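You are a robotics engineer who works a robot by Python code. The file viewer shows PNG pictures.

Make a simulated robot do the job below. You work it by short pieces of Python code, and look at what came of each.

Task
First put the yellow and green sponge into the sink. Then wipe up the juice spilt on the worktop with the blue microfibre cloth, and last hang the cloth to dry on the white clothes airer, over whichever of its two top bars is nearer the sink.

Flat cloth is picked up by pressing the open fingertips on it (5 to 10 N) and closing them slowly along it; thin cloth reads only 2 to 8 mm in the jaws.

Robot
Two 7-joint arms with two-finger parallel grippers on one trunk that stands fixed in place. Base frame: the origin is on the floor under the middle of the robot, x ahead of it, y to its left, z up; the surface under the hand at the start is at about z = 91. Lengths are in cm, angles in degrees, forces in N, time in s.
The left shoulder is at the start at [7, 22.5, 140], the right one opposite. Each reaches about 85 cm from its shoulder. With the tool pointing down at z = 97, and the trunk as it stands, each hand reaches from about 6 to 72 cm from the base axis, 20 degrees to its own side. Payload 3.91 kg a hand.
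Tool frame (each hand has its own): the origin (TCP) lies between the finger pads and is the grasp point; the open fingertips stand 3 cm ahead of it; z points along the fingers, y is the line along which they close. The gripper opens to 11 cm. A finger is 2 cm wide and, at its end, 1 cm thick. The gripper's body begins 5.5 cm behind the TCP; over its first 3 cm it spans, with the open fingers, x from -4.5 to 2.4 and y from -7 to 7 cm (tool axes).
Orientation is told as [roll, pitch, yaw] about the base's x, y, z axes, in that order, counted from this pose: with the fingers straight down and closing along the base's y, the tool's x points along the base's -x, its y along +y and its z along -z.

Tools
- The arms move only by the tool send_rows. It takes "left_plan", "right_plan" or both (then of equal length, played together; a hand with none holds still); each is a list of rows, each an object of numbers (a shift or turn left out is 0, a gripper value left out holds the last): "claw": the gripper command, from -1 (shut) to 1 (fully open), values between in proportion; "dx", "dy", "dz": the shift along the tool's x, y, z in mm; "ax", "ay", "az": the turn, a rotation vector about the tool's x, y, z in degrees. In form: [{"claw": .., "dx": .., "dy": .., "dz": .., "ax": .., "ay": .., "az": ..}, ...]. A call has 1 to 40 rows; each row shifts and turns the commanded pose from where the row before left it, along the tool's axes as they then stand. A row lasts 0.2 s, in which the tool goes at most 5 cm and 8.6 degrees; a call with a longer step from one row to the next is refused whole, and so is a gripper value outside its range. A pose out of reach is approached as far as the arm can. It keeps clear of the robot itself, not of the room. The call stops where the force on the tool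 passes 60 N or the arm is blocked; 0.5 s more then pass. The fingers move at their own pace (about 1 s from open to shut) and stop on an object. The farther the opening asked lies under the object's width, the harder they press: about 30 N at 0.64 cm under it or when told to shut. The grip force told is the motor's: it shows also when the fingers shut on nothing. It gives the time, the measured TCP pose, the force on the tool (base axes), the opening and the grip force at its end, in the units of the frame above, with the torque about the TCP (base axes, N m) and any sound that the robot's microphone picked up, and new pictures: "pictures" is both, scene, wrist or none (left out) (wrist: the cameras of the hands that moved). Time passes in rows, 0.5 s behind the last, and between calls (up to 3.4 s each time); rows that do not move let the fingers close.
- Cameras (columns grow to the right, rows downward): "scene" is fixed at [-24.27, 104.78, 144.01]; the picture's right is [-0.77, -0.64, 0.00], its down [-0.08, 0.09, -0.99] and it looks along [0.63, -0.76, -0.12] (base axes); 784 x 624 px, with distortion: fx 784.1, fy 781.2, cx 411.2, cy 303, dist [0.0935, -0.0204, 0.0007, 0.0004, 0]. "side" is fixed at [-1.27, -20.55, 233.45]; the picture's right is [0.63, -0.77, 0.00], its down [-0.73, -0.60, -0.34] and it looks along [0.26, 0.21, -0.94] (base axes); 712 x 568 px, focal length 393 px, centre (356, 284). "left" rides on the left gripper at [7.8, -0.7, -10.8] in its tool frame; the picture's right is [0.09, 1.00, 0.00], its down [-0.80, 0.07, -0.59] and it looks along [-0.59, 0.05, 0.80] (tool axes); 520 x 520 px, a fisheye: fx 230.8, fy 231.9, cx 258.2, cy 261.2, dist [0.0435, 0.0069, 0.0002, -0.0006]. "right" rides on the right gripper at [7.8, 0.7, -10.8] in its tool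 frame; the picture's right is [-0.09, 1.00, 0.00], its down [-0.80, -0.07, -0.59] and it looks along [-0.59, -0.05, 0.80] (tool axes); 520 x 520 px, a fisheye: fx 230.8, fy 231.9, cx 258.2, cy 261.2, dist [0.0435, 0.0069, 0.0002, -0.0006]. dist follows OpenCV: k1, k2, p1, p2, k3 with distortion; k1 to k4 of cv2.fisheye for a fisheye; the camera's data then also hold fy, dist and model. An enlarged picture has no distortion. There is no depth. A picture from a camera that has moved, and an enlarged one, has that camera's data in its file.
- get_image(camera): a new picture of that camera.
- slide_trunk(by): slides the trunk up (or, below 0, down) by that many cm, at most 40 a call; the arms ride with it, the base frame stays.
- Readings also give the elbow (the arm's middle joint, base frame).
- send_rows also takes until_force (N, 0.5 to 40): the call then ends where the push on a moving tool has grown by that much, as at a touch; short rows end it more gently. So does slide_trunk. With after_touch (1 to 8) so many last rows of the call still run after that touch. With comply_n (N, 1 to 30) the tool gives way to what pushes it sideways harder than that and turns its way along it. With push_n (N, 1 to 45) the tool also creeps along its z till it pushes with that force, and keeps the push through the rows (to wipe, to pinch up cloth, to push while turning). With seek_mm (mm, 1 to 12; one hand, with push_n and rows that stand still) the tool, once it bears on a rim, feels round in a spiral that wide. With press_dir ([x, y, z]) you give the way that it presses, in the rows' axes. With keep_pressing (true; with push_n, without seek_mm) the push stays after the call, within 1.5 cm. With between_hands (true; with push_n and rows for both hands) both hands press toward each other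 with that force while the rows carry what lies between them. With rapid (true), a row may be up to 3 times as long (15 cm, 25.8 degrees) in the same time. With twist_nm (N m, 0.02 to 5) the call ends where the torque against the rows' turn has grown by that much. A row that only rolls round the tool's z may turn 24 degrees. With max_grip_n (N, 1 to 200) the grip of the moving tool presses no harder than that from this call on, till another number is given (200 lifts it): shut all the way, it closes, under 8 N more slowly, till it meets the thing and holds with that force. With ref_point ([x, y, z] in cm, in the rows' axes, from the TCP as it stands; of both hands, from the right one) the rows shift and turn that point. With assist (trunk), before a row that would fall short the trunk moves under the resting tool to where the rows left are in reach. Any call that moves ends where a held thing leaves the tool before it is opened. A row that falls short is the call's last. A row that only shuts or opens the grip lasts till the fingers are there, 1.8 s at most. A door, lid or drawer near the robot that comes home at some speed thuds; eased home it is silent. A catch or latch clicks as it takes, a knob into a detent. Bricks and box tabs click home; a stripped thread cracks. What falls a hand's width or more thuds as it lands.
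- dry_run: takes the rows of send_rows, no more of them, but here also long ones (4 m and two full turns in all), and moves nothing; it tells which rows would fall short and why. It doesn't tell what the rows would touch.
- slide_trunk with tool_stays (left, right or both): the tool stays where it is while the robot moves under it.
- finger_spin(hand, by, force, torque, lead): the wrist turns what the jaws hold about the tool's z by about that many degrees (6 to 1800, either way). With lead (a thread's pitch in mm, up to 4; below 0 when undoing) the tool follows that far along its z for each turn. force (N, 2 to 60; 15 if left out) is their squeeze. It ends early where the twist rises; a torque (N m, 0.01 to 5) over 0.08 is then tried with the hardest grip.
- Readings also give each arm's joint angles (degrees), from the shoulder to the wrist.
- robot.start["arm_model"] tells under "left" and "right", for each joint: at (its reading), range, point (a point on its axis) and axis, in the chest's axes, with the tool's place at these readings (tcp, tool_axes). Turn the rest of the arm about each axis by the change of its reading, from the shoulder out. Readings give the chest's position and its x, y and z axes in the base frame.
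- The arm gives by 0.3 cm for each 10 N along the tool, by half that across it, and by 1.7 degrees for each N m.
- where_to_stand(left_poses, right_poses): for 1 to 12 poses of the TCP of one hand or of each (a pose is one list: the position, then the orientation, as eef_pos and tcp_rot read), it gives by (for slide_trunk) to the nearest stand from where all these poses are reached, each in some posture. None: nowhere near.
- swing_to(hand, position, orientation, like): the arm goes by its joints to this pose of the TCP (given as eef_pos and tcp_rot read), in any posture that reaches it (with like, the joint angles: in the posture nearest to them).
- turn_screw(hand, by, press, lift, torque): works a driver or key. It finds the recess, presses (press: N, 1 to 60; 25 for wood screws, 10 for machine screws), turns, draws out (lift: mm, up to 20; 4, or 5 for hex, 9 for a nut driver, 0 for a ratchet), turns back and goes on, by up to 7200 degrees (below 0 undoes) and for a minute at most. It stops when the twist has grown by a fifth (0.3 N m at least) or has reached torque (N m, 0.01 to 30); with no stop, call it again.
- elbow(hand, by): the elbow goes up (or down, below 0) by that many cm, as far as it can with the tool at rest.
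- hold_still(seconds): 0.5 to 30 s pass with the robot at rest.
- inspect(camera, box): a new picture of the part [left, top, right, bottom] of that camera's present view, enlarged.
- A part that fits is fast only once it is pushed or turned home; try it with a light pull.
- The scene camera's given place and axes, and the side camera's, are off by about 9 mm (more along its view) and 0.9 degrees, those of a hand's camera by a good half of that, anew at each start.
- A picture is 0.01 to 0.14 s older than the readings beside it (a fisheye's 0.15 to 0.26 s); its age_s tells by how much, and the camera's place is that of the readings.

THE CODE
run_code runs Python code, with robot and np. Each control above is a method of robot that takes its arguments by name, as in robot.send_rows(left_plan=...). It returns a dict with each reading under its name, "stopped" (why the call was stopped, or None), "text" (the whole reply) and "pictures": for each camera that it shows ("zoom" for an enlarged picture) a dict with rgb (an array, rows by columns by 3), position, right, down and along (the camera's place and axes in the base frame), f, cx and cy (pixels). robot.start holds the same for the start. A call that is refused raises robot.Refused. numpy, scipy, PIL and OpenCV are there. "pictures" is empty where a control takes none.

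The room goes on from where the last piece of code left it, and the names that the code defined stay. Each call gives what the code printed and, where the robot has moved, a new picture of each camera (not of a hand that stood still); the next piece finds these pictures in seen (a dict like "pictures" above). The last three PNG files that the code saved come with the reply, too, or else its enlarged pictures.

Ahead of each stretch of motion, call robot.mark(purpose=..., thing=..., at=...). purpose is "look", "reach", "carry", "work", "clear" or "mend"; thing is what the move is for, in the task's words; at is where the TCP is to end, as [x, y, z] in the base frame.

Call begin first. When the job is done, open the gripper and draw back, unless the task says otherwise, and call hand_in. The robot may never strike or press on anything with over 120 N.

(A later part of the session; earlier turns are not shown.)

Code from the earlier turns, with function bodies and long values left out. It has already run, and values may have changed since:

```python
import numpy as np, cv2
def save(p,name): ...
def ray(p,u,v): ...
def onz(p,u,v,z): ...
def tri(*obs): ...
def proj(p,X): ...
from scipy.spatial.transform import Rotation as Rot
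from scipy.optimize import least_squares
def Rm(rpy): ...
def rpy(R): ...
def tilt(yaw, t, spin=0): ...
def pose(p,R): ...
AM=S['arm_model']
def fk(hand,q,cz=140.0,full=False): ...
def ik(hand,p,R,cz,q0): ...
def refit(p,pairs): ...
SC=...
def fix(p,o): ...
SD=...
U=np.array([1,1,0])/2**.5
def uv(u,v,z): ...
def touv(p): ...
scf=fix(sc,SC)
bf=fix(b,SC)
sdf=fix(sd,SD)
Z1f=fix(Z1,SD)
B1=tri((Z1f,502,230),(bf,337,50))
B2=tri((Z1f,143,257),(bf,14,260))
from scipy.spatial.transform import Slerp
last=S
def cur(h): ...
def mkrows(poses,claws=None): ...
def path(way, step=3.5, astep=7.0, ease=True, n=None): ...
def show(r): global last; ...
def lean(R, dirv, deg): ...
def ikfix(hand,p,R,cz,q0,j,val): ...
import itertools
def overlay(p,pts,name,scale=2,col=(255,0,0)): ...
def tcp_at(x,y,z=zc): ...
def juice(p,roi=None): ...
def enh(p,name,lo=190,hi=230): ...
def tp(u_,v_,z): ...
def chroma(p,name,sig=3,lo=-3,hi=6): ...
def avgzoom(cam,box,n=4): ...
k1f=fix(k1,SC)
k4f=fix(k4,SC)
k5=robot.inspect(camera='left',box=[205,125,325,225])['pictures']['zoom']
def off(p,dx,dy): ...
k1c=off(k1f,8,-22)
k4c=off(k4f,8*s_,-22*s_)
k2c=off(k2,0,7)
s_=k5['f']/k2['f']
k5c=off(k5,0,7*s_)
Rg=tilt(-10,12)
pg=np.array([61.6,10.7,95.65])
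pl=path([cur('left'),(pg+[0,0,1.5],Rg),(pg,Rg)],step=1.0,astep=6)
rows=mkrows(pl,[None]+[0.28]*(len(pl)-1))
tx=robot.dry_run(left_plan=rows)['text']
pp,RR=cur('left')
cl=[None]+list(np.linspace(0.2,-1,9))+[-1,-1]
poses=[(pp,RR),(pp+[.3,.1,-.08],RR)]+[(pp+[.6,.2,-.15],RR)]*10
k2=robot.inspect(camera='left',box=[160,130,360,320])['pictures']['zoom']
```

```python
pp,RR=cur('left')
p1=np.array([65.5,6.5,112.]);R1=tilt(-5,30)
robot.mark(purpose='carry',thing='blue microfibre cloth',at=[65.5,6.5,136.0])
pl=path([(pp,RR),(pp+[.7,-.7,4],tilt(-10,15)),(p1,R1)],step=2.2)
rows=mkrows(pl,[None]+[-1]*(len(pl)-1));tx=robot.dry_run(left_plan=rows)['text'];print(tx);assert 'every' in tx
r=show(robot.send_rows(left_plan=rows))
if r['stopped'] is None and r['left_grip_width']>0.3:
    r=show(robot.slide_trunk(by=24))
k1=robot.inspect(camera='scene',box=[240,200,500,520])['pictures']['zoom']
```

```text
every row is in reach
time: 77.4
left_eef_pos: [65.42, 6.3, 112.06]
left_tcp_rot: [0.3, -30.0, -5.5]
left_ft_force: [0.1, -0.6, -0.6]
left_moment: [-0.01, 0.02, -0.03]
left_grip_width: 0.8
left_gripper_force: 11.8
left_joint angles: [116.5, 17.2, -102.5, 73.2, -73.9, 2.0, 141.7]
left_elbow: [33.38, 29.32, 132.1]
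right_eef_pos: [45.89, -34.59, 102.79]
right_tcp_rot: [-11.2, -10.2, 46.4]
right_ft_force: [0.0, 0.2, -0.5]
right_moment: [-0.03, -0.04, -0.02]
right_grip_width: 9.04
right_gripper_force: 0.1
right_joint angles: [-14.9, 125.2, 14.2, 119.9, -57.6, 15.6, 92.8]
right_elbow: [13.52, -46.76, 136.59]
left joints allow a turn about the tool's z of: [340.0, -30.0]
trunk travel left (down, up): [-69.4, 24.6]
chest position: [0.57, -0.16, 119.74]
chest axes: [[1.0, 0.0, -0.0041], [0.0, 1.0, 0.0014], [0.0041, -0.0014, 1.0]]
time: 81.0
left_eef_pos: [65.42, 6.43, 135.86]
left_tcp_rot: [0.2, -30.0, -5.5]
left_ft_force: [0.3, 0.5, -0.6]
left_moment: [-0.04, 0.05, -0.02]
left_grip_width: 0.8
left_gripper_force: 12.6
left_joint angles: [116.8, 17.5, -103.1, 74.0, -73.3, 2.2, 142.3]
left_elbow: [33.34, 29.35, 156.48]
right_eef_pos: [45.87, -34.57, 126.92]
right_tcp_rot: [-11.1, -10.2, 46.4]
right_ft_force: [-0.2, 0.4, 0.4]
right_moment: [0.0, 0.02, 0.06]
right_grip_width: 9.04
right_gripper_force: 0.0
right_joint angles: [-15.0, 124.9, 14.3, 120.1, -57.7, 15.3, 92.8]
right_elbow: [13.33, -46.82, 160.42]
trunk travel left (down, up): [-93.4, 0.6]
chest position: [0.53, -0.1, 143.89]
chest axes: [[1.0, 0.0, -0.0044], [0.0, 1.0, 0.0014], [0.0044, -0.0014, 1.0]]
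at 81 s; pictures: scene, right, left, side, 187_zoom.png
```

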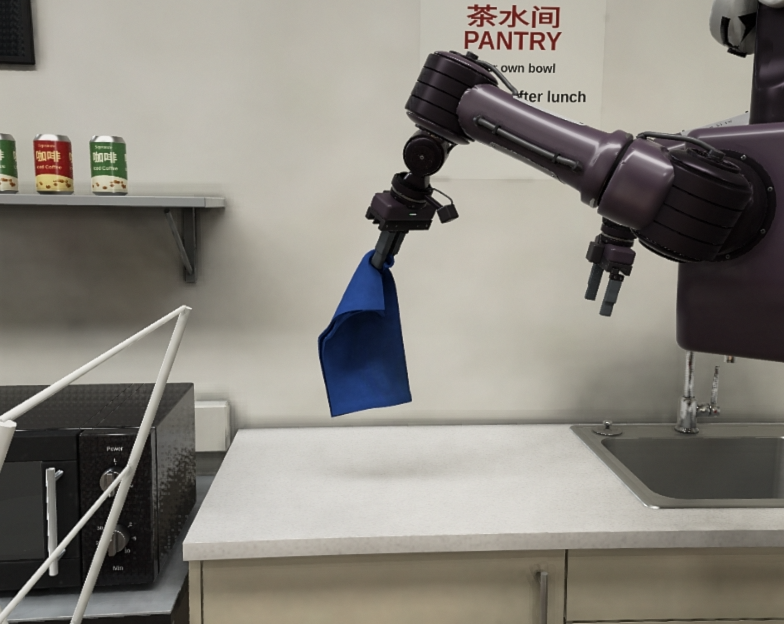

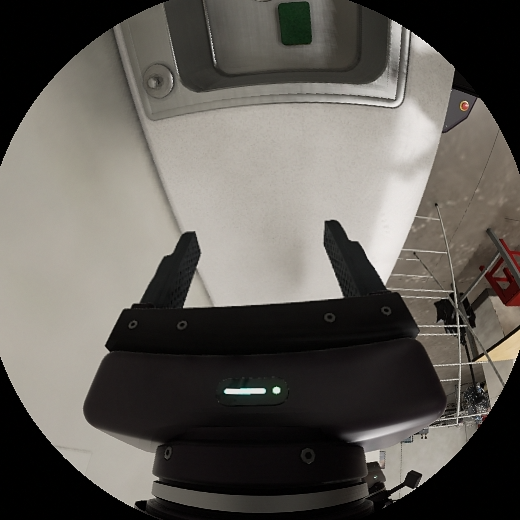

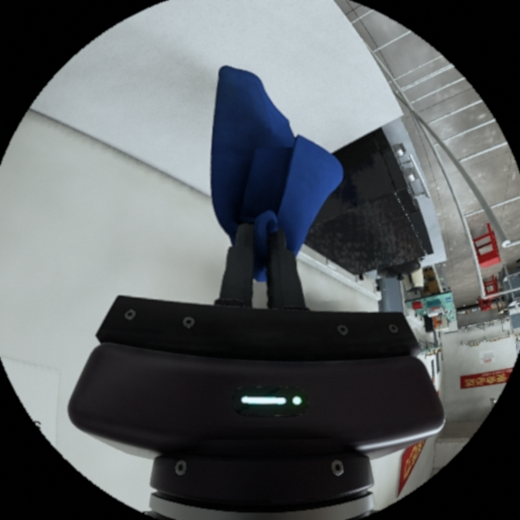

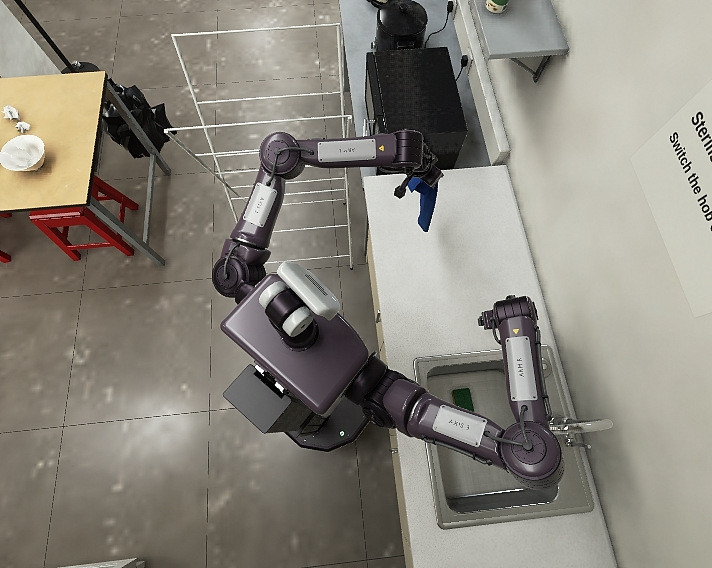

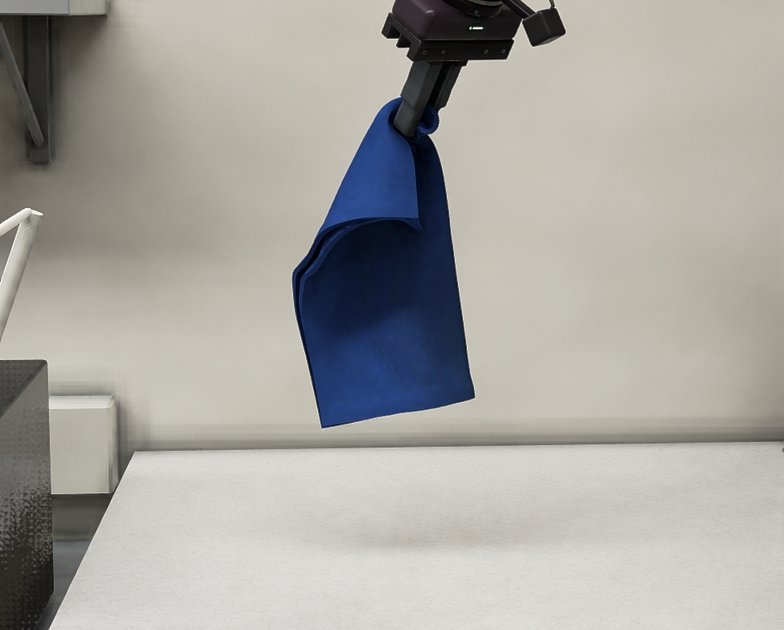

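```python
L3_=seen['left']
k1f=fix(k1,SC)
pp,RR=cur('left')
print('tip proj',proj(k1f,pp+RR@np.array([0,0.9,3.])))
ks=robot.inspect(camera='side',box=[385,165,465,240])['pictures']['zoom'];ksf=fix(ks,SD)
print('bottom fold corner',tri((k1f,474,398),(L3_,222,67)))
print('bottom free corner',tri((k1f,322,427),(L3_,288,120)))
print('flap corner',tri((k1f,418,220),(L3_,297,136)))
print('bulge',tri((k1f,293,272),(L3_,343,172)))
print('bar end',tri((Z1f,502,230),(bf,337,50),(L3_,506,243)),tri((Z1f,502,230),(L3_,506,243)))
A3=avgzoom('side',[365,195,475,325],3);chroma(A3,'e1.png');save(A3['rgb'].astype(np.uint8),'e2.png');save(ks,'e3.png')
```

```text
tip proj [402.14 132.82]
bottom fold corner (array([ 64.58,   0.59, 108.84]), [0.21, 0.21])
bottom free corner (array([ 74.74,   9.96, 106.32]), [0.24, 0.24])
flap corner (array([ 63.75,   9.01, 126.24]), [0.23, 0.23])
bulge (array([ 71.84,  15.75, 121.58]), [0.01, 0.01])
bar end (array([ 72.05,  41.39, 129.21]), [0.52, 0.24, 0.48]) (array([ 72.74,  42.31, 128.5 ]), [0.3, 0.3])
at 86 s; pictures: e1.png, e2.png, e3.png
```

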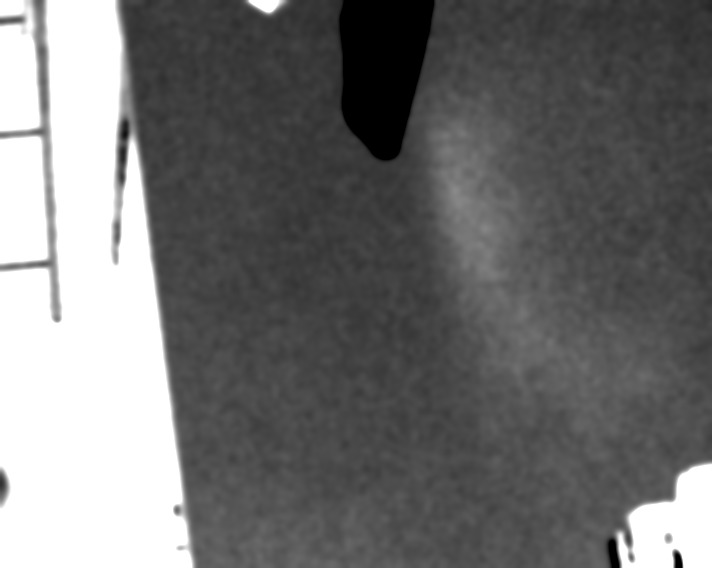

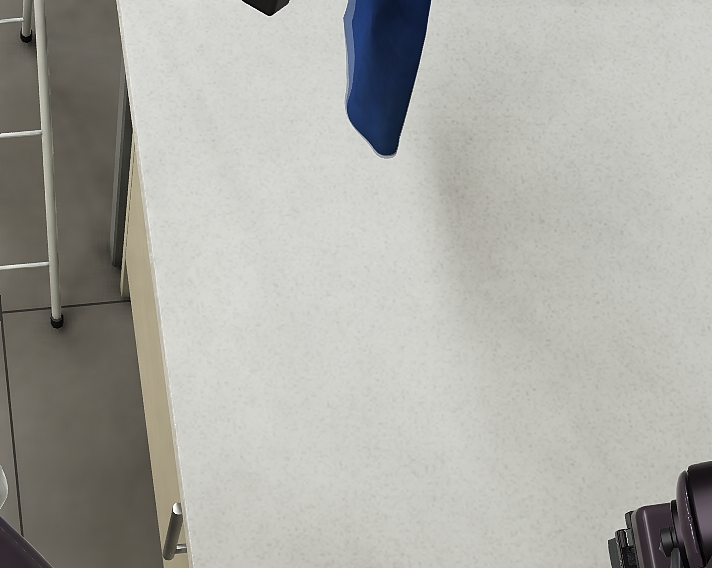

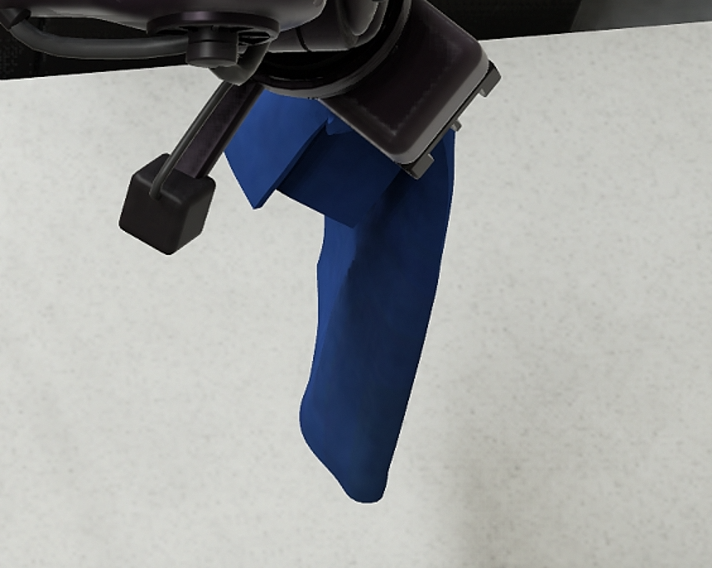

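```python
L3_=robot.get_image(camera='left')['pictures']['left'];k1=robot.inspect(camera='scene',box=[240,200,500,520])['pictures']['zoom'];k1f=fix(k1,SC)
def blue(p):
    im=p['rgb'].astype(int);return (im[...,2]>im[...,0]+15)&(im[...,2]>im[...,1]+8)&(im[...,0]<70)
save(L3_,'e1.png');save(k1,'e2.png')
pp,RR=cur('left')
for yaw,tl,ex in [(85,30,20),(85,45,0),(85,40,10),(85,50,0)]:
    Rh=lean(tilt(yaw,tl),U,ex) if ex else tilt(yaw,tl)
    Rmid=Slerp([0,1],Rot.from_matrix([RR,Rh]))(0.6).as_matrix()
    pl=path([(pp,RR),(uv(64,14,156),Rmid),(uv(74,-4,161),Rh),(uv(82,-9,161),Rh)],step=3.5,astep=7)
    pl2=path([pl[-1],(uv(81,-9,146),Rh),(uv(77,-9,141),Rh),(uv(70,-9,136),Rh),(uv(67,-9,127),Rh)],step=4.5,ease=False)
    print(yaw,tl,ex,len(pl),robot.dry_run(left_plan=mkrows(pl+pl2[1:]))['text'])
```

```text
85 30 20 23 left hand would fall short: row 13, 15, 16, 17, 18, 27, 28, 29, 30, 31 (row 13: joint 5, 7 at its end (1 is at the shoulder); short by 3.3 cm and 6.0 degrees; another posture of the arm reaches the last pose; with assist the robot looks for a place from which the rows are in reach)
85 45 0 23 left hand would fall short: row 12, 13, 14, 15, 16, 17, 18, 27, 28, 29, 30, 31 (row 12: joint 3, 5 at its end (1 is at the shoulder); short by 1.3 cm and 2.0 degrees; another posture of the arm reaches the last pose; with assist the robot looks for a place from which the rows are in reach)
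85 40 10 23 left hand would fall short: row 13, 14, 15, 16, 17, 18, 26, 27, 28, 29, 30, 31 (row 13: joint 3, 5, 7 at its end (1 is at the shoulder); short by 2.4 cm and 4.0 degrees; another posture of the arm reaches the last pose; with assist the robot looks for a place from which the rows are in reach)
85 50 0 23 left hand would fall short: row 12, 13, 14, 15, 16, 17, 18, 26, 27, 28, 29, 30, 31 (row 12: joint 3, 5 at its end (1 is at the shoulder); short by 1.2 cm and 2.0 degrees; another posture of the arm reaches the last pose; with assist the robot looks for a place from which the rows are in reach)
at 87 s; pictures: scene, side, e1.png, e2.png
```

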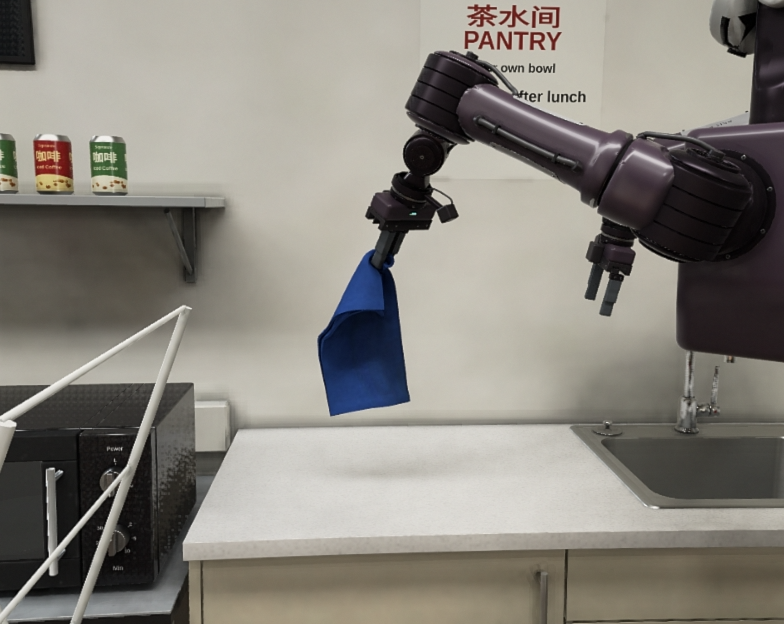

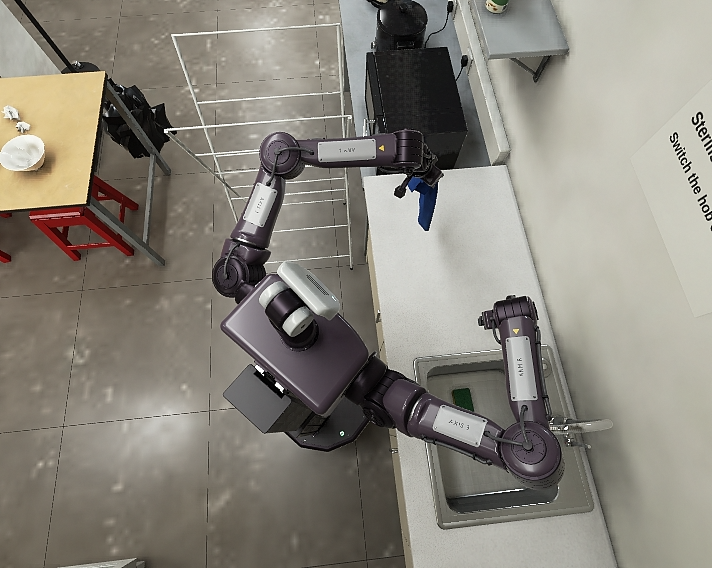

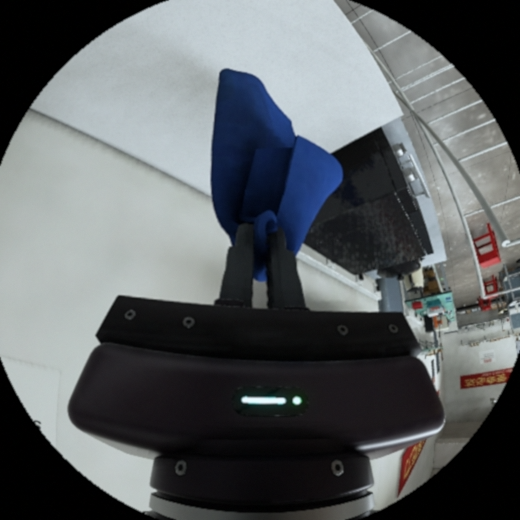

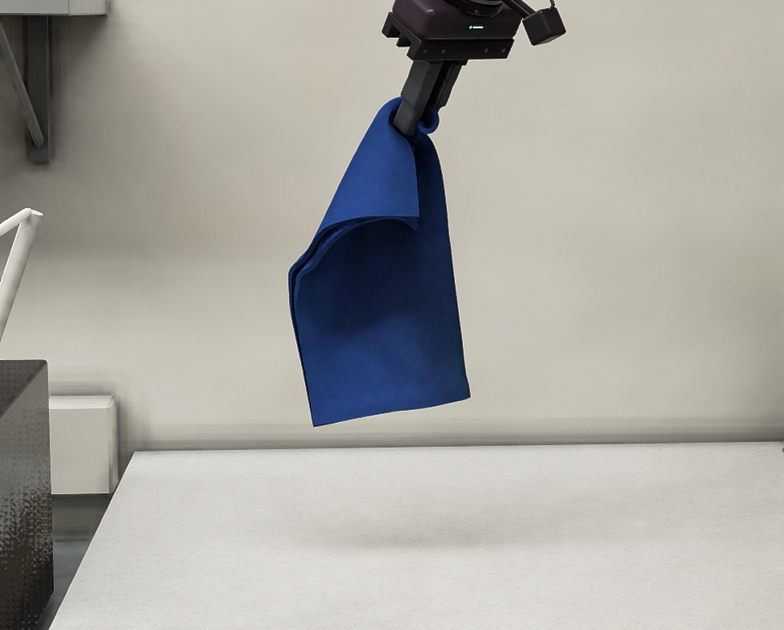

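```python
print(last['left_joint angles'])
rng=np.random.default_rng(0)
def postures(hand,p,R,cz,n=25):
    rg=np.array(AM[hand]['range']);out=[]
    for _ in range(n):
        q0=rng.uniform(rg[:,0],rg[:,1]);q,e1,e2=ik(hand,p,R,cz,q0)
        if e1<.2 and e2<.5: out.append(q)
    return sorted(out,key=lambda q:q[2])
for nm,p,R in [('top',uv(82,-9,161),tilt(85,45)),('top2',uv(82,-9,161),lean(tilt(85,30),U,20)),('end',uv(67,-9,127),tilt(85,45))]:
    print(nm)
    for q in postures('left',p,R,143.9,20): print('  ',q.round(),touv(fk('left',q,143.9,True)[2][3]).round())
```

```text
[116.8, 17.5, -103.1, 74.0, -73.3, 2.2, 142.3]
top
   [131.  33. -55.   2. -81. -90. 117.] [ 45.  -8. 162.]
   [118.  24. -49.   2.  81. -90. -31.] [ 46.  -2. 158.]
   [  96.   50.  -33.   56.   -0. -114.   43.] [ 51. -12. 148.]
   [  96.   48.  -26.   55.  -18. -115.   56.] [ 51. -12. 148.]
   [  96.   47.  -23.   54.  -24. -115.   62.] [ 51. -11. 148.]
   [134.  11.  93.  34.  68.  57. -81.] [ 41.  -2. 164.]
   [ 140.    3.  111.   53.   28.   63. -115.] [ 37.   1. 166.]
   [ 140.    3.  113.   54.   23.   63. -119.] [ 37.   1. 166.]
   [ 145.    6.  134.   54.  -26.   63. -158.] [ 37.  -1. 167.]
   [120.  22. 137.   2. -81.  83. 149.] [ 47.  -3. 156.]
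   [ 144.    9.  142.   48.  -43.   61. -172.] [ 38.  -2. 167.]
top2
   [  89.   52.  -27.   65.   17. -111.   35.] [ 51. -14. 145.]
   [  89.   52.  -26.   65.   15. -111.   36.] [ 51. -14. 145.]
   [  88.   51.  -22.   65.    7. -111.   43.] [ 51. -13. 145.]
   [  89.   46.   -7.   62.  -34. -112.   74.] [ 51. -11. 145.]
   [  92.   43.   -3.   57.  -51. -114.   87.] [ 51. -10. 147.]
end
   [  -3.   52.   13.  118.   19. -115.   60.] [ 38. -27. 126.]
   [  -3.   52.   13.  118.   19. -115.   60.] [ 38. -27. 126.]
   [  -3.   52.   13.  118.   19. -115.   60.] [ 38. -27. 126.]
   [  -3.   52.   13.  118.   18. -115.   60.] [ 38. -27. 126.]
   [ 55. -19.  44. 111.  84. -15. -76.] [ 32.  12. 128.]
   [ 58. -22.  49. 112.  80. -12. -77.] [ 31.  14. 130.]
   [ 59. -23.  50. 112.  79. -11. -77.] [ 31.  14. 130.]
at 87 s; pictures: none, as the robot has not moved
```

```python
import re
def hangpath(yaw,tl,ex,v0,frac=0.45,step=3.5):
    Rh=lean(tilt(yaw,tl),U,ex) if ex else tilt(yaw,tl)
    Rmid=tilt(-5+(yaw+5)*frac,min(tl+ex*.7,60))
    pl=path([(pp,RR),(uv(66,20,155),Rmid),(uv(75,v0+7,161),Rh),(uv(82,v0,161),Rh)],step=step,astep=7.5)
    pl2=path([pl[-1],(uv(81,v0,146),Rh),(uv(77,v0,141),Rh),(uv(70,v0,136),Rh),(uv(67,v0,128),Rh)],step=4.5,ease=False)
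    return pl,pl2
for yaw,tl,ex,v0 in itertools.product((65,80),(40,55,68),(0,20),(-9,-18)):
    pl,pl2=hangpath(yaw,tl,ex,v0)
    rows=mkrows(pl+pl2[1:])[:40]
    tx=robot.dry_run(left_plan=rows)['text'];print(yaw,tl,ex,v0,len(pl)-1,tx[27:170] if 'short' in tx else tx)
```

```text
65 40 0 -9 22  row 15, 16, 17, 18 (row 15: joint 3, 5 at its end (1 is at the shoulder); short by 2.8 cm and 4.0 degrees; another posture of the arm reaches 
65 40 0 -18 24  row 15, 16, 17, 18, 19, 20, 31, 32 (row 15: joint 3, 5 at its end (1 is at the shoulder); short by 2.4 cm and 3.0 degrees; another posture of 
65 40 20 -9 22  row 17, 18, 28, 29, 30 (row 17: joint 1, 3, 5 at its end (1 is at the shoulder); short by 3.5 cm and 5.0 degrees; another posture of the arm r
65 40 20 -18 24  row 15, 16, 17, 18, 19 (row 15: joint 1, 5 at its end (1 is at the shoulder); short by 0.7 cm and 1.0 degrees; another posture of the arm reac
65 55 0 -9 22  row 16, 17, 18, 28, 29, 30 (row 16: joint 3, 5 at its end (1 is at the shoulder); short by 2.1 cm and 3.0 degrees; another posture of the arm 
65 55 0 -18 24  row 15, 16, 17, 18, 19, 31, 32 (row 15: joint 1, 5 at its end (1 is at the shoulder); short by 0.7 cm and 1.0 degrees; another posture of the 
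65 55 20 -9 22  row 17, 18, 28, 29 (row 17: joint 1, 3, 5, 7 at its end (1 is at the shoulder); short by 3.5 cm and 6.0 degrees; another posture of the arm re
65 55 20 -18 24  row 15, 16, 17, 18, 19 (row 15: joint 1, 5 at its end (1 is at the shoulder); short by 0.5 cm and 1.0 degrees; another posture of the arm reac
65 68 0 -9 22  row 16, 17, 18, 28, 29, 30 (row 16: joint 1, 3, 5 at its end (1 is at the shoulder); short by 1.0 cm and 2.0 degrees; another posture of the a
65 68 0 -18 24  row 15, 16, 17, 18, 19 (row 15: joint 1, 5 at its end (1 is at the shoulder); short by 0.7 cm and 1.0 degrees; another posture of the arm reac
65 68 20 -9 22  row 16, 17, 18 (row 16: joint 1, 5, 7 at its end (1 is at the shoulder); short by 2.1 cm and 4.0 degrees; another posture of the arm reaches t
65 68 20 -18 24  row 16, 17, 18, 19 (row 16: joint 1, 5 at its end (1 is at the shoulder); short by 3.7 cm and 5.0 degrees; another posture of the arm reaches 
80 40 0 -9 22  row 14, 15, 16, 17, 18, 29, 30 (row 14: joint 3, 5 at its end (1 is at the shoulder); short by 3.1 cm and 6.0 degrees; another posture of the 
80 40 0 -18 24  row 14, 15, 16, 17, 18, 19, 20 (row 14: joint 3, 5 at its end (1 is at the shoulder); short by 2.4 cm and 3.0 degrees; another posture of the 
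80 40 20 -9 22  row 15, 16, 17, 18, 27, 28, 29, 30 (row 15: joint 5, 7 at its end (1 is at the shoulder); short by 3.4 cm and 6.0 degrees; another posture of 
80 40 20 -18 24  row 15, 16, 17, 18, 19, 20, 30, 31, 32 (row 15: joint 1, 3, 5, 7 at its end (1 is at the shoulder); short by 1.0 cm and 1.0 degrees; another p
80 55 0 -9 22  row 15, 16, 17, 18, 28, 29, 30 (row 15: joint 3, 5 at its end (1 is at the shoulder); short by 3.5 cm and 6.0 degrees; another posture of the 
80 55 0 -18 24  row 15, 16, 17, 18, 19, 20, 31, 32 (row 15: joint 3, 5 at its end (1 is at the shoulder); short by 2.7 cm and 4.0 degrees; another posture of 
80 55 20 -9 22  row 13, 14, 15, 16, 17, 18, 28, 29, 30 (row 13: joint 5, 7 at its end (1 is at the shoulder); short by 1.8 cm and 4.0 degrees; another posture
80 55 20 -18 24  row 14, 15, 16, 17, 18, 19, 30, 31, 32 (row 14: joint 5, 7 at its end (1 is at the shoulder); short by 2.2 cm and 4.0 degrees; another posture
80 68 0 -9 22  row 14, 15, 16, 17, 18, 27, 28, 29, 30, 31 (row 14: joint 5, 7 at its end (1 is at the shoulder); short by 2.1 cm and 4.0 degrees; another pos
80 68 0 -18 24  row 15, 16, 17, 18, 19, 20, 30, 31, 32 (row 15: joint 3, 5, 7 at its end (1 is at the shoulder); short by 2.4 cm and 3.0 degrees; another post
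80 68 20 -9 22  row 13, 14, 15, 16, 17, 18, 27, 28, 29, 30 (row 13: joint 5, 7 at its end (1 is at the shoulder); short by 2.8 cm and 6.0 degrees; another pos
80 68 20 -18 24  row 13, 14, 15, 16, 17, 18, 19, 30, 31 (row 13: joint 5, 7 at its end (1 is at the shoulder); short by 0.9 cm and 2.0 degrees; another posture
at 87 s; pictures: scene, side
```

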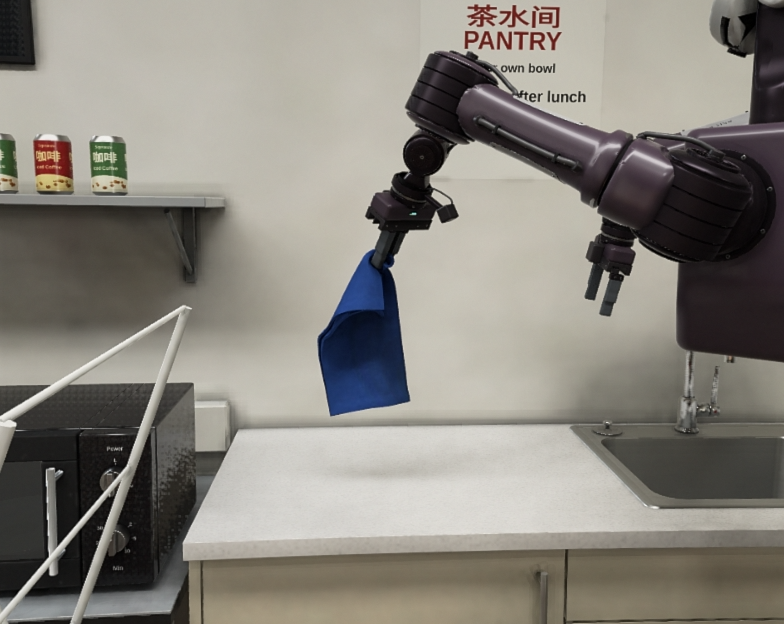

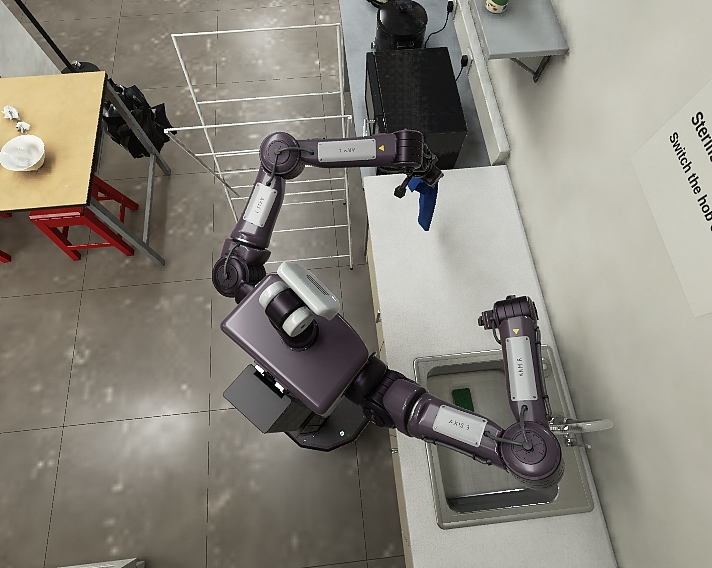

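```python
qc=np.array(last['left_joint angles'])
def track(q,pts_R,cz=143.9,pref=None):
    out=[]
    for p,R in pts_R:
        rg=np.array(AM['left']['range']);q0=q.copy()
        def f(x):
            P,Rx=fk('left',x,cz)
            lim=np.maximum(0,np.abs(x-rg.mean(1))-(np.ptp(rg,axis=1)/2-25))
            return np.r_[(P-p)*3,Rot.from_matrix(Rx@R.T).as_rotvec()*100,(x-q0)*0.002,lim*0.01]
        q=least_squares(f,np.clip(q0,rg[:,0]+.1,rg[:,1]-.1),bounds=(rg[:,0],rg[:,1])).x
        out.append((q,np.linalg.norm(fk('left',q,cz)[0]-p)))
    return out
for yaw,tl,ex,v0 in [(85,45,10,-12),(85,55,0,-12),(85,50,20,-12),(80,55,10,-12)]:
    Rh=lean(tilt(yaw,tl),U,ex) if ex else tilt(yaw,tl)
    W=[uv(82,v0,161),uv(81,v0,146),uv(77,v0,141),uv(70,v0,136),uv(67,v0,128)]
    T=track(np.array([90,50,-25,60,0,-100,45.]),[(w,Rh) for w in W]);print(yaw,tl,ex)
    for (q,e_) in T: print('  ',q.round(),round(e_,1),'elbow',touv(fk('left',q,143.9,True)[2][3]).round())
    qt=T[0][0]
    for s in np.linspace(0,1,9):
        P,Rx=fk('left',qc+(qt-qc)*s,143.9);print('     ',touv(P).round(),Rx[:,2],Rx[:,1])
```

```text
85 45 10
   [  86.   56.  -26.   69.   -0. -109.   46.] 0.0 elbow [ 51. -16. 144.]
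   [  43.   58.    0.   89.    7. -107.   50.] 0.0 elbow [ 48. -20. 134.]
   [  24.   56.   12.  101.    6. -109.   55.] 0.0 elbow [ 45. -23. 129.]
   [   3.   51.   24.  118.    3. -112.   63.] 0.0 elbow [ 40. -26. 126.]
   [ -15.   48.   26.  124.    3. -106.   74.] 0.0 elbow [ 35. -29. 125.]
      [ 51.  41. 136.] [ 0.5  -0.05 -0.86] [0.09 1.   0.  ]
      [ 54.  45. 143.] [ 0.73 -0.15 -0.67] [ 0.19  0.98 -0.02]
      [ 59.  46. 151.] [ 0.9  -0.13 -0.42] [0.15 0.99 0.  ]
      [ 66.  42. 158.] [ 0.98  0.03 -0.19] [-0.03  1.    0.01]
      [ 73.  34. 164.] [ 0.96  0.29 -0.05] [-0.29  0.96 -0.04]
      [ 79.  23. 167.] [ 0.82  0.57 -0.03] [-0.57  0.81 -0.11]
      [ 83.  11. 167.] [ 0.6   0.79 -0.14] [-0.8   0.58 -0.16]
      [ 84.  -2. 165.] [ 0.35  0.87 -0.35] [-0.94  0.31 -0.16]
      [ 82. -12. 161.] [ 0.14  0.79 -0.6 ] [-0.99  0.09 -0.11]
85 55 0
   [  88.   57.  -32.   67.   -2. -110.   45.] 0.0 elbow [ 51. -16. 145.]
   [  45.   61.   -7.   87.    7. -108.   48.] 0.0 elbow [ 48. -21. 135.]
   [  25.   59.    7.  100.    6. -111.   54.] 0.0 elbow [ 45. -24. 131.]
   [   3.   55.   20.  117.    3. -115.   62.] 0.0 elbow [ 41. -27. 127.]
   [ -14.   52.   22.  122.    2. -109.   74.] 0.0 elbow [ 36. -30. 126.]
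      [ 51.  41. 136.] [ 0.5  -0.05 -0.86] [0.09 1.   0.  ]
      [ 54.  45. 143.] [ 0.73 -0.14 -0.67] [ 0.18  0.98 -0.  ]
      [ 60.  45. 150.] [ 0.9  -0.1  -0.43] [0.13 0.99 0.03]
      [ 67.  41. 157.] [ 0.98  0.06 -0.21] [-0.05  1.    0.05]
      [ 74.  34. 163.] [ 0.95  0.32 -0.06] [-0.32  0.95  0.02]
      [ 80.  23. 166.] [ 0.8   0.6  -0.03] [-0.6   0.8  -0.03]
      [ 84.  10. 167.] [ 0.57  0.81 -0.13] [-0.82  0.56 -0.06]
      [ 84.  -2. 164.] [ 0.3   0.89 -0.33] [-0.95  0.3  -0.05]
      [ 82. -12. 161.] [ 0.07  0.82 -0.57] [-1.    0.09 -0.  ]
85 50 20
   [  75.   63.  -26.   80.    4. -102.   52.] 0.0 elbow [ 50. -19. 142.]
   [ 31.  66.  -2.  96.  18. -98.  55.] 0.0 elbow [ 46. -25. 134.]
   [   8.   66.   11.  107.   19. -100.   63.] 0.0 elbow [ 43. -28. 133.]
   [ -19.   63.   28.  123.   11. -104.   78.] 0.0 elbow [ 39. -32. 131.]
   [ -39.   65.   30.  127.    9. -100.   96.] 0.0 elbow [ 36. -35. 134.]
      [ 51.  41. 136.] [ 0.5  -0.05 -0.86] [0.09 1.   0.  ]
      [ 53.  45. 141.] [ 0.7  -0.18 -0.69] [ 0.2   0.98 -0.04]
      [ 58.  46. 147.] [ 0.87 -0.18 -0.46] [ 0.18  0.98 -0.04]
      [ 65.  43. 154.] [ 0.97 -0.05 -0.24] [ 0.04  1.   -0.05]
      [ 72.  35. 159.] [ 0.98  0.2  -0.08] [-0.2   0.98 -0.08]
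      [ 79.  25. 163.] [ 0.87  0.49 -0.02] [-0.48  0.86 -0.14]
      [ 83.  12. 164.] [ 0.67  0.74 -0.07] [-0.73  0.65 -0.2 ]
      [ 84.  -1. 163.] [ 0.43  0.88 -0.21] [-0.9   0.38 -0.23]
      [ 82. -12. 161.] [ 0.2   0.89 -0.4 ] [-0.97  0.11 -0.22]
80 55 10
   [  76.   61.  -22.   78.    1. -103.   45.] 0.0 elbow [ 50. -18. 142.]
   [ 32.  63.   2.  95.  12. -99.  49.] 0.0 elbow [ 46. -24. 133.]
   [  11.   62.   14.  107.   12. -101.   55.] 0.0 elbow [ 43. -27. 131.]
   [ -13.   59.   27.  123.    8. -104.   67.] 0.0 elbow [ 38. -31. 129.]
   [-33.  60.  29. 127.   8. -99.  84.] 0.0 elbow [ 35. -34. 131.]
      [ 51.  41. 136.] [ 0.5  -0.05 -0.86] [0.09 1.   0.  ]
      [ 53.  45. 141.] [ 0.7  -0.18 -0.69] [ 0.21  0.98 -0.03]
      [ 58.  46. 148.] [ 0.87 -0.18 -0.46] [ 0.2   0.98 -0.01]
      [ 65.  43. 155.] [ 0.97 -0.05 -0.24] [ 0.05  1.   -0.  ]
      [ 72.  35. 160.] [ 0.98  0.2  -0.08] [-0.2   0.98 -0.02]
      [ 79.  25. 164.] [ 0.87  0.49 -0.03] [-0.49  0.87 -0.07]
      [ 83.  12. 164.] [ 0.68  0.73 -0.09] [-0.74  0.67 -0.11]
      [ 84.  -1. 163.] [ 0.43  0.87 -0.24] [-0.9   0.41 -0.12]
      [ 82. -12. 161.] [ 0.21  0.87 -0.45] [-0.98  0.18 -0.1 ]
at 87 s; pictures: none, as the robot has not moved
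```

```python
v0=-11
Rh=lean(tilt(85,48),U,8)
T=track(np.array([90,50,-25,60,0,-100,45.]),[(uv(82,v0,161),Rh)]);qt=T[0][0];print(qt)
pp,RR=cur('left')
way=[fk('left',qc+(qt-qc)*s,143.9) for s in np.linspace(0,1,9)];way[0]=(pp,RR)
pl=path(way,step=4,astep=8)
pl2=path([pl[-1],(uv(81,v0,146),Rh),(uv(77,v0,141),Rh),(uv(70,v0,136),Rh),(uv(67,v0,128),Rh)],step=4.8,ease=False)
print(len(pl),len(pl2),robot.dry_run(left_plan=mkrows(pl+pl2[1:])[:40])['text'])
print(rpy(Rh))
print('shelf corner',tri((scf,224,198),(sdf,489,57)),tri((scf,224,198),(sdf,567,51)))
```

```text
[  86.66   55.94  -28.67   68.52   -0.32 -109.54   46.65]
26 10 every row is in reach
[ -8.72 -53.83  91.78]
shelf corner (array([102.29,  13.1 , 146.01]), [1.38, 1.38]) (array([121.89,  -2.45, 145.27]), [0.14, 0.14])
at 87 s; pictures: scene, side
```

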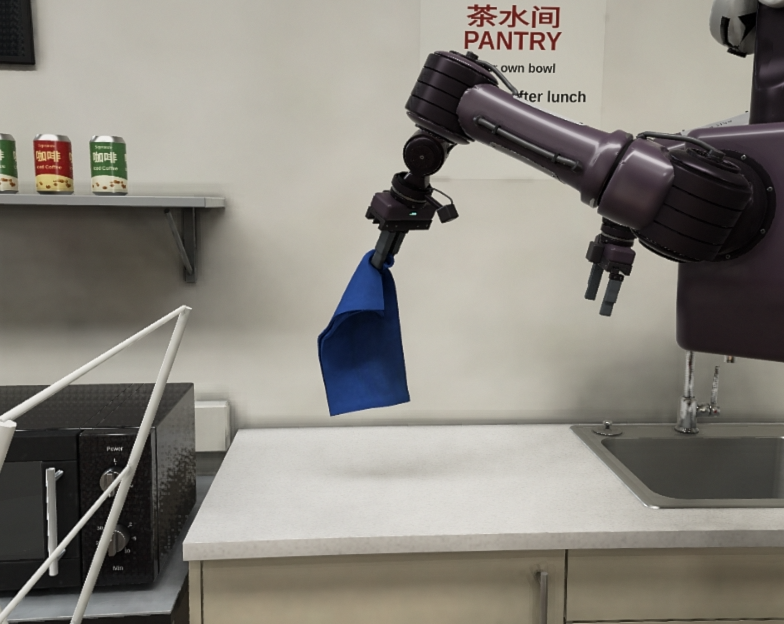

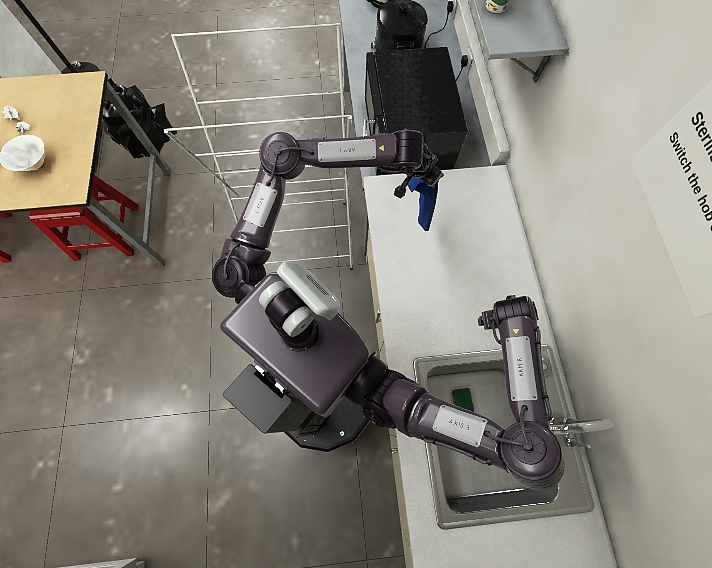

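```python
def cap(R,mx):
    z=R[:,2];t=np.degrees(np.arccos(-z[2]))
    if t<=mx: return R
    h=np.array([z[0],z[1],0]);return lean(R,h,-(t-mx))
chosen=None
for mx in (66,74,82,100):
    w=[(p,cap(R,mx)) for p,R in way]
    # keep the arc a little tighter and lower where the lean is capped
    w=[(p+19*(R[:,2]-R_old[:,2]),R) for (p,R),(_,R_old) in zip(w,way)]
    pl=path(w,step=4,astep=8)
    pl2=path([pl[-1],(uv(81,v0,146),Rh),(uv(77,v0,141),Rh),(uv(70,v0,136),Rh),(uv(67,v0,128),Rh)],step=4.8,ease=False)
    tx=robot.dry_run(left_plan=mkrows(pl+pl2[1:])[:40])['text'];print(mx,tx[:140],[touv(p).round().tolist() for p,_ in w])
    if 'every' in tx:
        pl=path(w,step=3.1,astep=6.5)
        tx=robot.dry_run(left_plan=mkrows(pl))['text'];print(len(pl),tx)
        if 'every' in tx: chosen=pl;break
minz=min(touv(p)[2] for p,_ in chosen if touv(p)[0]>70 and touv(p)[1]<33);print(minz)
assert minz>158
robot.mark(purpose='carry',thing='blue microfibre cloth',at=list(map(float,uv(68,v0,128))))
r=show(robot.send_rows(left_plan=mkrows(chosen)))
```

```text
66 left hand would fall short: row 22, 23, 24, 28, 29, 30, 31, 32, 33 (row 22: joint 3, 5 at its end (1 is at the shoulder); short by 3.0 cm an [[51.0, 42.0, 136.0], [54.0, 45.0, 143.0], [59.0, 46.0, 150.0], [65.0, 41.0, 154.0], [72.0, 34.0, 157.0], [78.0, 23.0, 159.0], [82.0, 11.0, 162.0], [83.0, -1.0, 163.0], [82.0, -11.0, 161.0]]
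74 left hand would fall short: row 23, 24, 25, 29, 30, 31, 32, 33, 34 (row 23: joint 3, 5 at its end (1 is at the shoulder); short by 1.9 cm an [[51.0, 42.0, 136.0], [54.0, 45.0, 143.0], [59.0, 46.0, 150.0], [66.0, 42.0, 156.0], [73.0, 34.0, 159.0], [79.0, 24.0, 162.0], [83.0, 11.0, 164.0], [84.0, -1.0, 165.0], [82.0, -11.0, 161.0]]
82 every row is in reach [[51.0, 42.0, 136.0], [54.0, 45.0, 143.0], [59.0, 46.0, 150.0], [66.0, 42.0, 158.0], [73.0, 34.0, 162.0], [79.0, 24.0, 165.0], [83.0, 11.0, 167.0], [84.0, -1.0, 165.0], [82.0, -11.0, 161.0]]
32 every row is in reach
161.00001900623002
time: 94.9
left_eef_pos: [49.9, 66.05, 160.94]
left_tcp_rot: [-9.2, -53.6, 92.6]
left_ft_force: [0.8, -1.1, -0.1]
left_moment: [-0.04, -0.03, -0.07]
left_grip_width: 0.79
left_gripper_force: 10.4
left_joint angles: [90.6, 47.0, -7.1, 59.4, -61.4, -115.9, 92.7]
left_elbow: [27.64, 44.4, 146.43]
right_eef_pos: [45.85, -34.51, 126.95]
right_tcp_rot: [-11.2, -10.1, 46.5]
right_ft_force: [0.0, -1.0, 0.1]
right_moment: [0.0, 0.02, 0.0]
right_grip_width: 9.04
right_gripper_force: 0.0
right_joint angles: [-15.6, 124.8, 14.2, 119.9, -57.3, 14.9, 92.8]
right_elbow: [13.75, -46.83, 160.6]
left joints allow a turn about the tool's z of: [30.0, -170.0]
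trunk travel left (down, up): [-93.4, 0.6]
chest position: [0.57, 0.07, 144.31]
chest axes: [[1.0, 0.0, -0.0039], [0.0, 1.0, -0.0005], [0.0039, 0.0005, 1.0]]
at 95 s; pictures: scene, left, side
```

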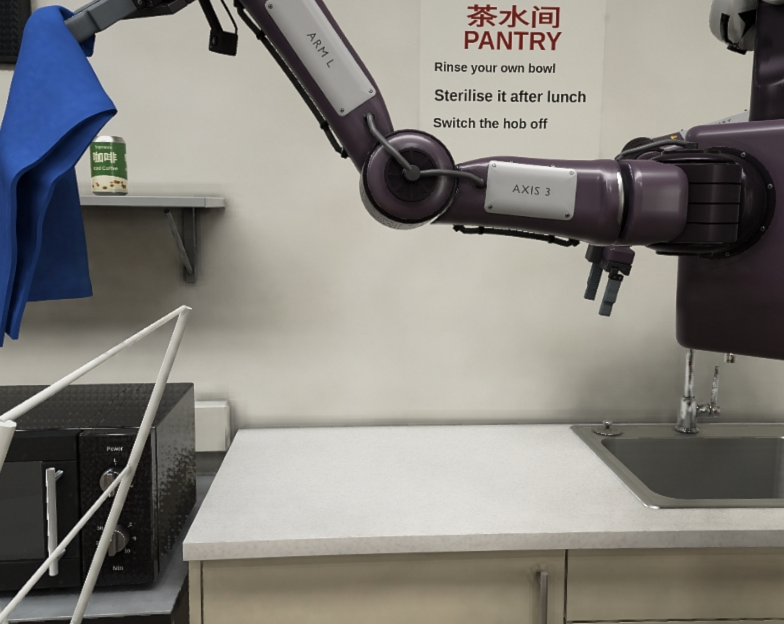

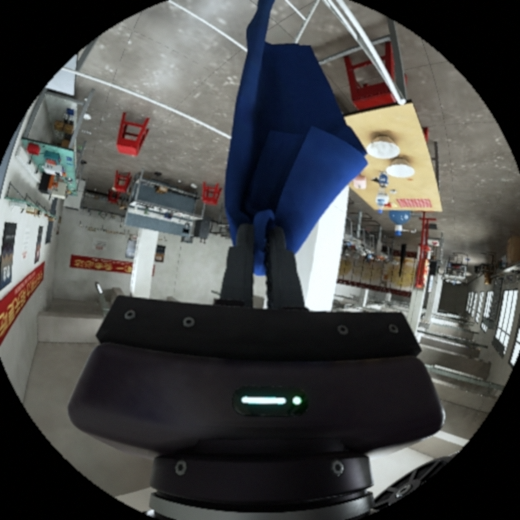

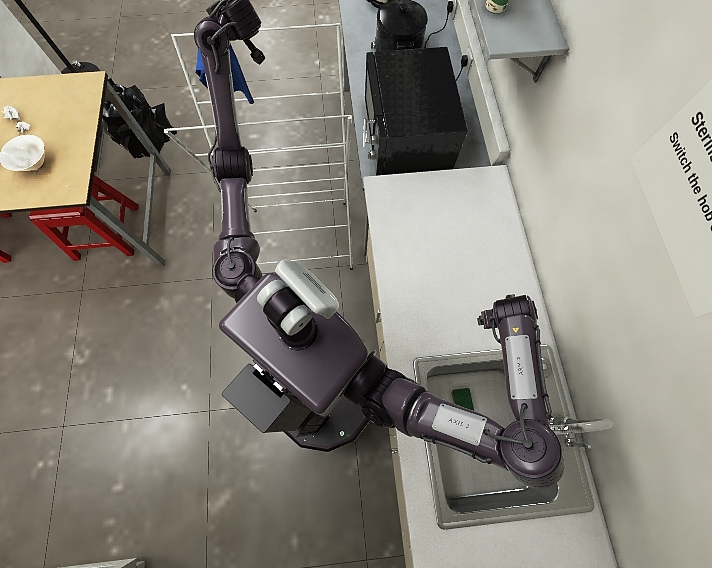

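```python
m1=robot.inspect(camera='scene',box=[0,0,300,440])['pictures']['zoom']
m2=robot.inspect(camera='side',box=[160,0,320,140])['pictures']['zoom']
L4_=robot.get_image(camera='left')['pictures']['left']
b1,b2=B1[0],B2[0]
overlay(L4_,[b1+(b2-b1)*s for s in np.linspace(0,1,25)],'e1.png');save(m1,'e2.png');save(m2,'e3.png')
```

```text
at 99 s; pictures: e1.png, e2.png, e3.png
```

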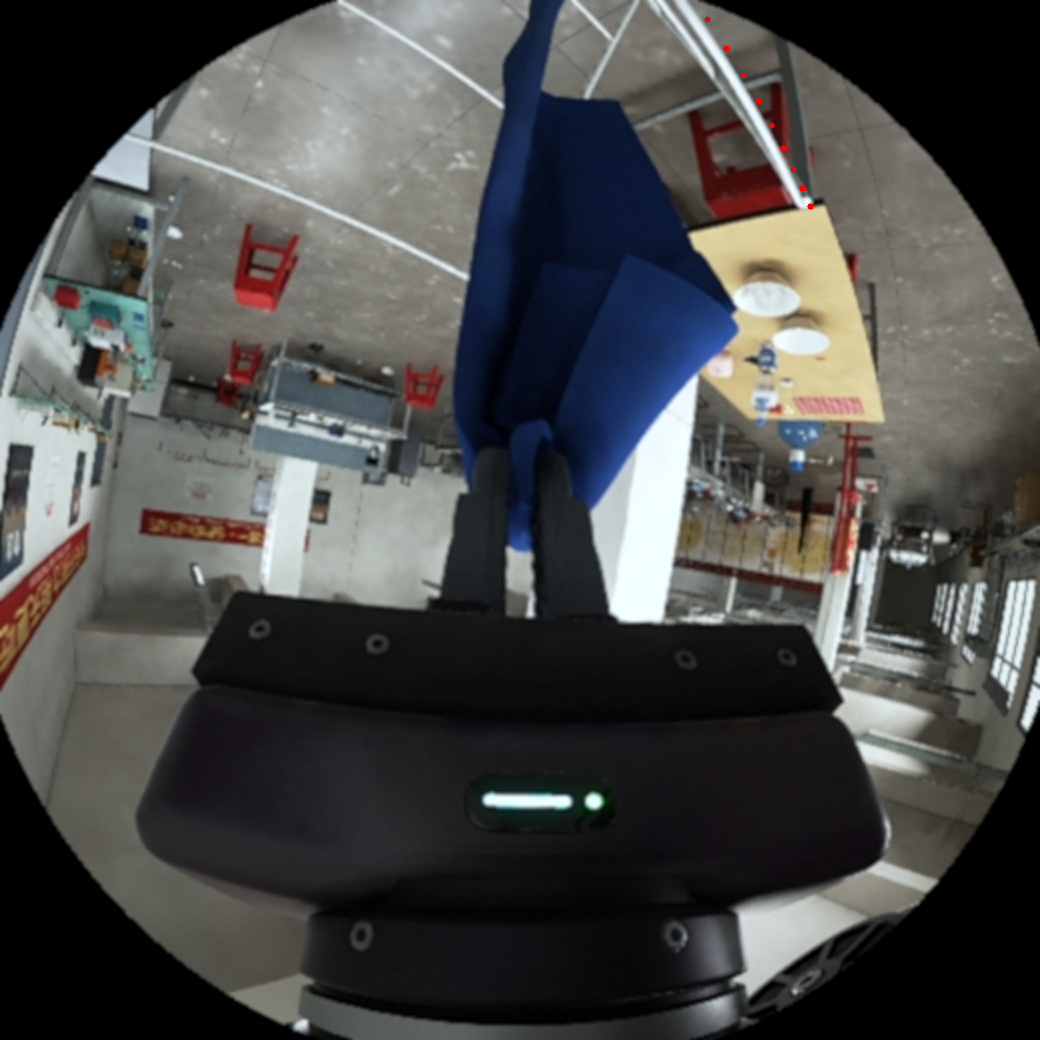

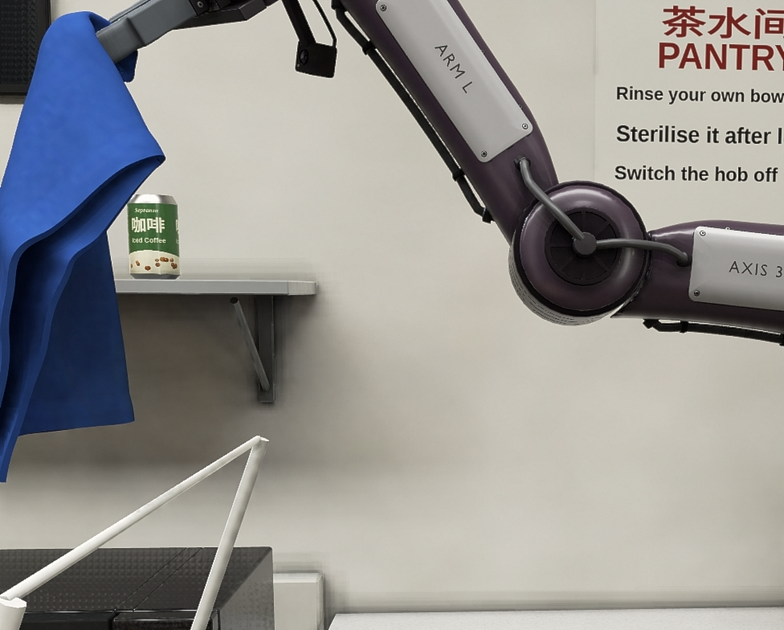

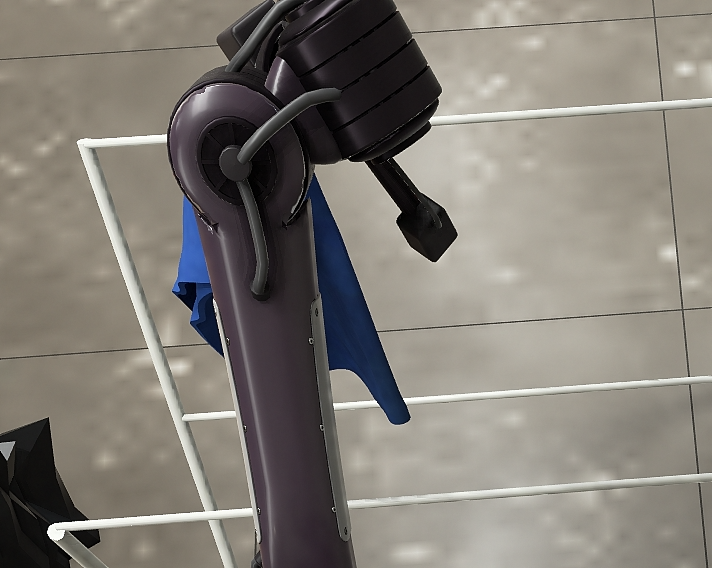

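```python
m1f=fix(m1,SC);m2f=fix(m2,SD)
pp,RR=cur('left');print('tcp',touv(pp),'tip',touv(pp+3*RR[:,2]),proj(m1f,pp+RR@np.array([0,0.9,3])))
def tuv(*o): x,e_=tri(*o);return touv(x),e_
print('fold corner',tuv((m1f,132,421),(m2f,402,421)))
print('flap corner',tuv((m1f,164,157),(L4_,315,128)))
print('bulge',tuv((m2f,174,290),(L4_,369,163)))
print('free corner',tuv((m1f,3,481),(L4_,308,51)))
print('bar end2',tuv((m2f,56,529),(L4_,402,101),(m1f,13,603)),tuv((m2f,56,529),(L4_,402,101)))
for q in [(340,2),(365,40),(385,72)]: print(touv(onz(L4_,*q,129.5)))
pl2=path([(pp,RR),(uv(81,v0,146),Rh),(uv(77,v0,141),Rh),(uv(70,v0,136),Rh),(uv(67,v0,128),Rh)],step=2.5)
print(robot.dry_run(left_plan=mkrows(pl2))['text'])
```

```text
tcp [ 81.99 -11.42 160.94] tip [ 83.95 -12.86 159.18] [85.52 54.29]
fold corner (array([ 83.01,  -9.69, 134.96]), [0.39, 0.39])
flap corner (array([ 79.21, -12.08, 152.97]), [0.2, 0.2])
bulge (array([ 79.75, -21.14, 151.16]), [0.23, 0.23])
free corner (array([ 87.59, -19.92, 132.22]), [0.1, 0.1])
bar end2 (array([ 80.07, -38.37, 129.55]), [0.46, 0.32, 0.41]) (array([ 80.5 , -38.74, 129.21]), [0.28, 0.28])
[ 80.8  -16.97 129.5 ]
[ 80.91 -23.68 129.5 ]
[ 80.7  -30.49 129.5 ]
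every row is in reach
at 99 s; pictures: scene, side
```

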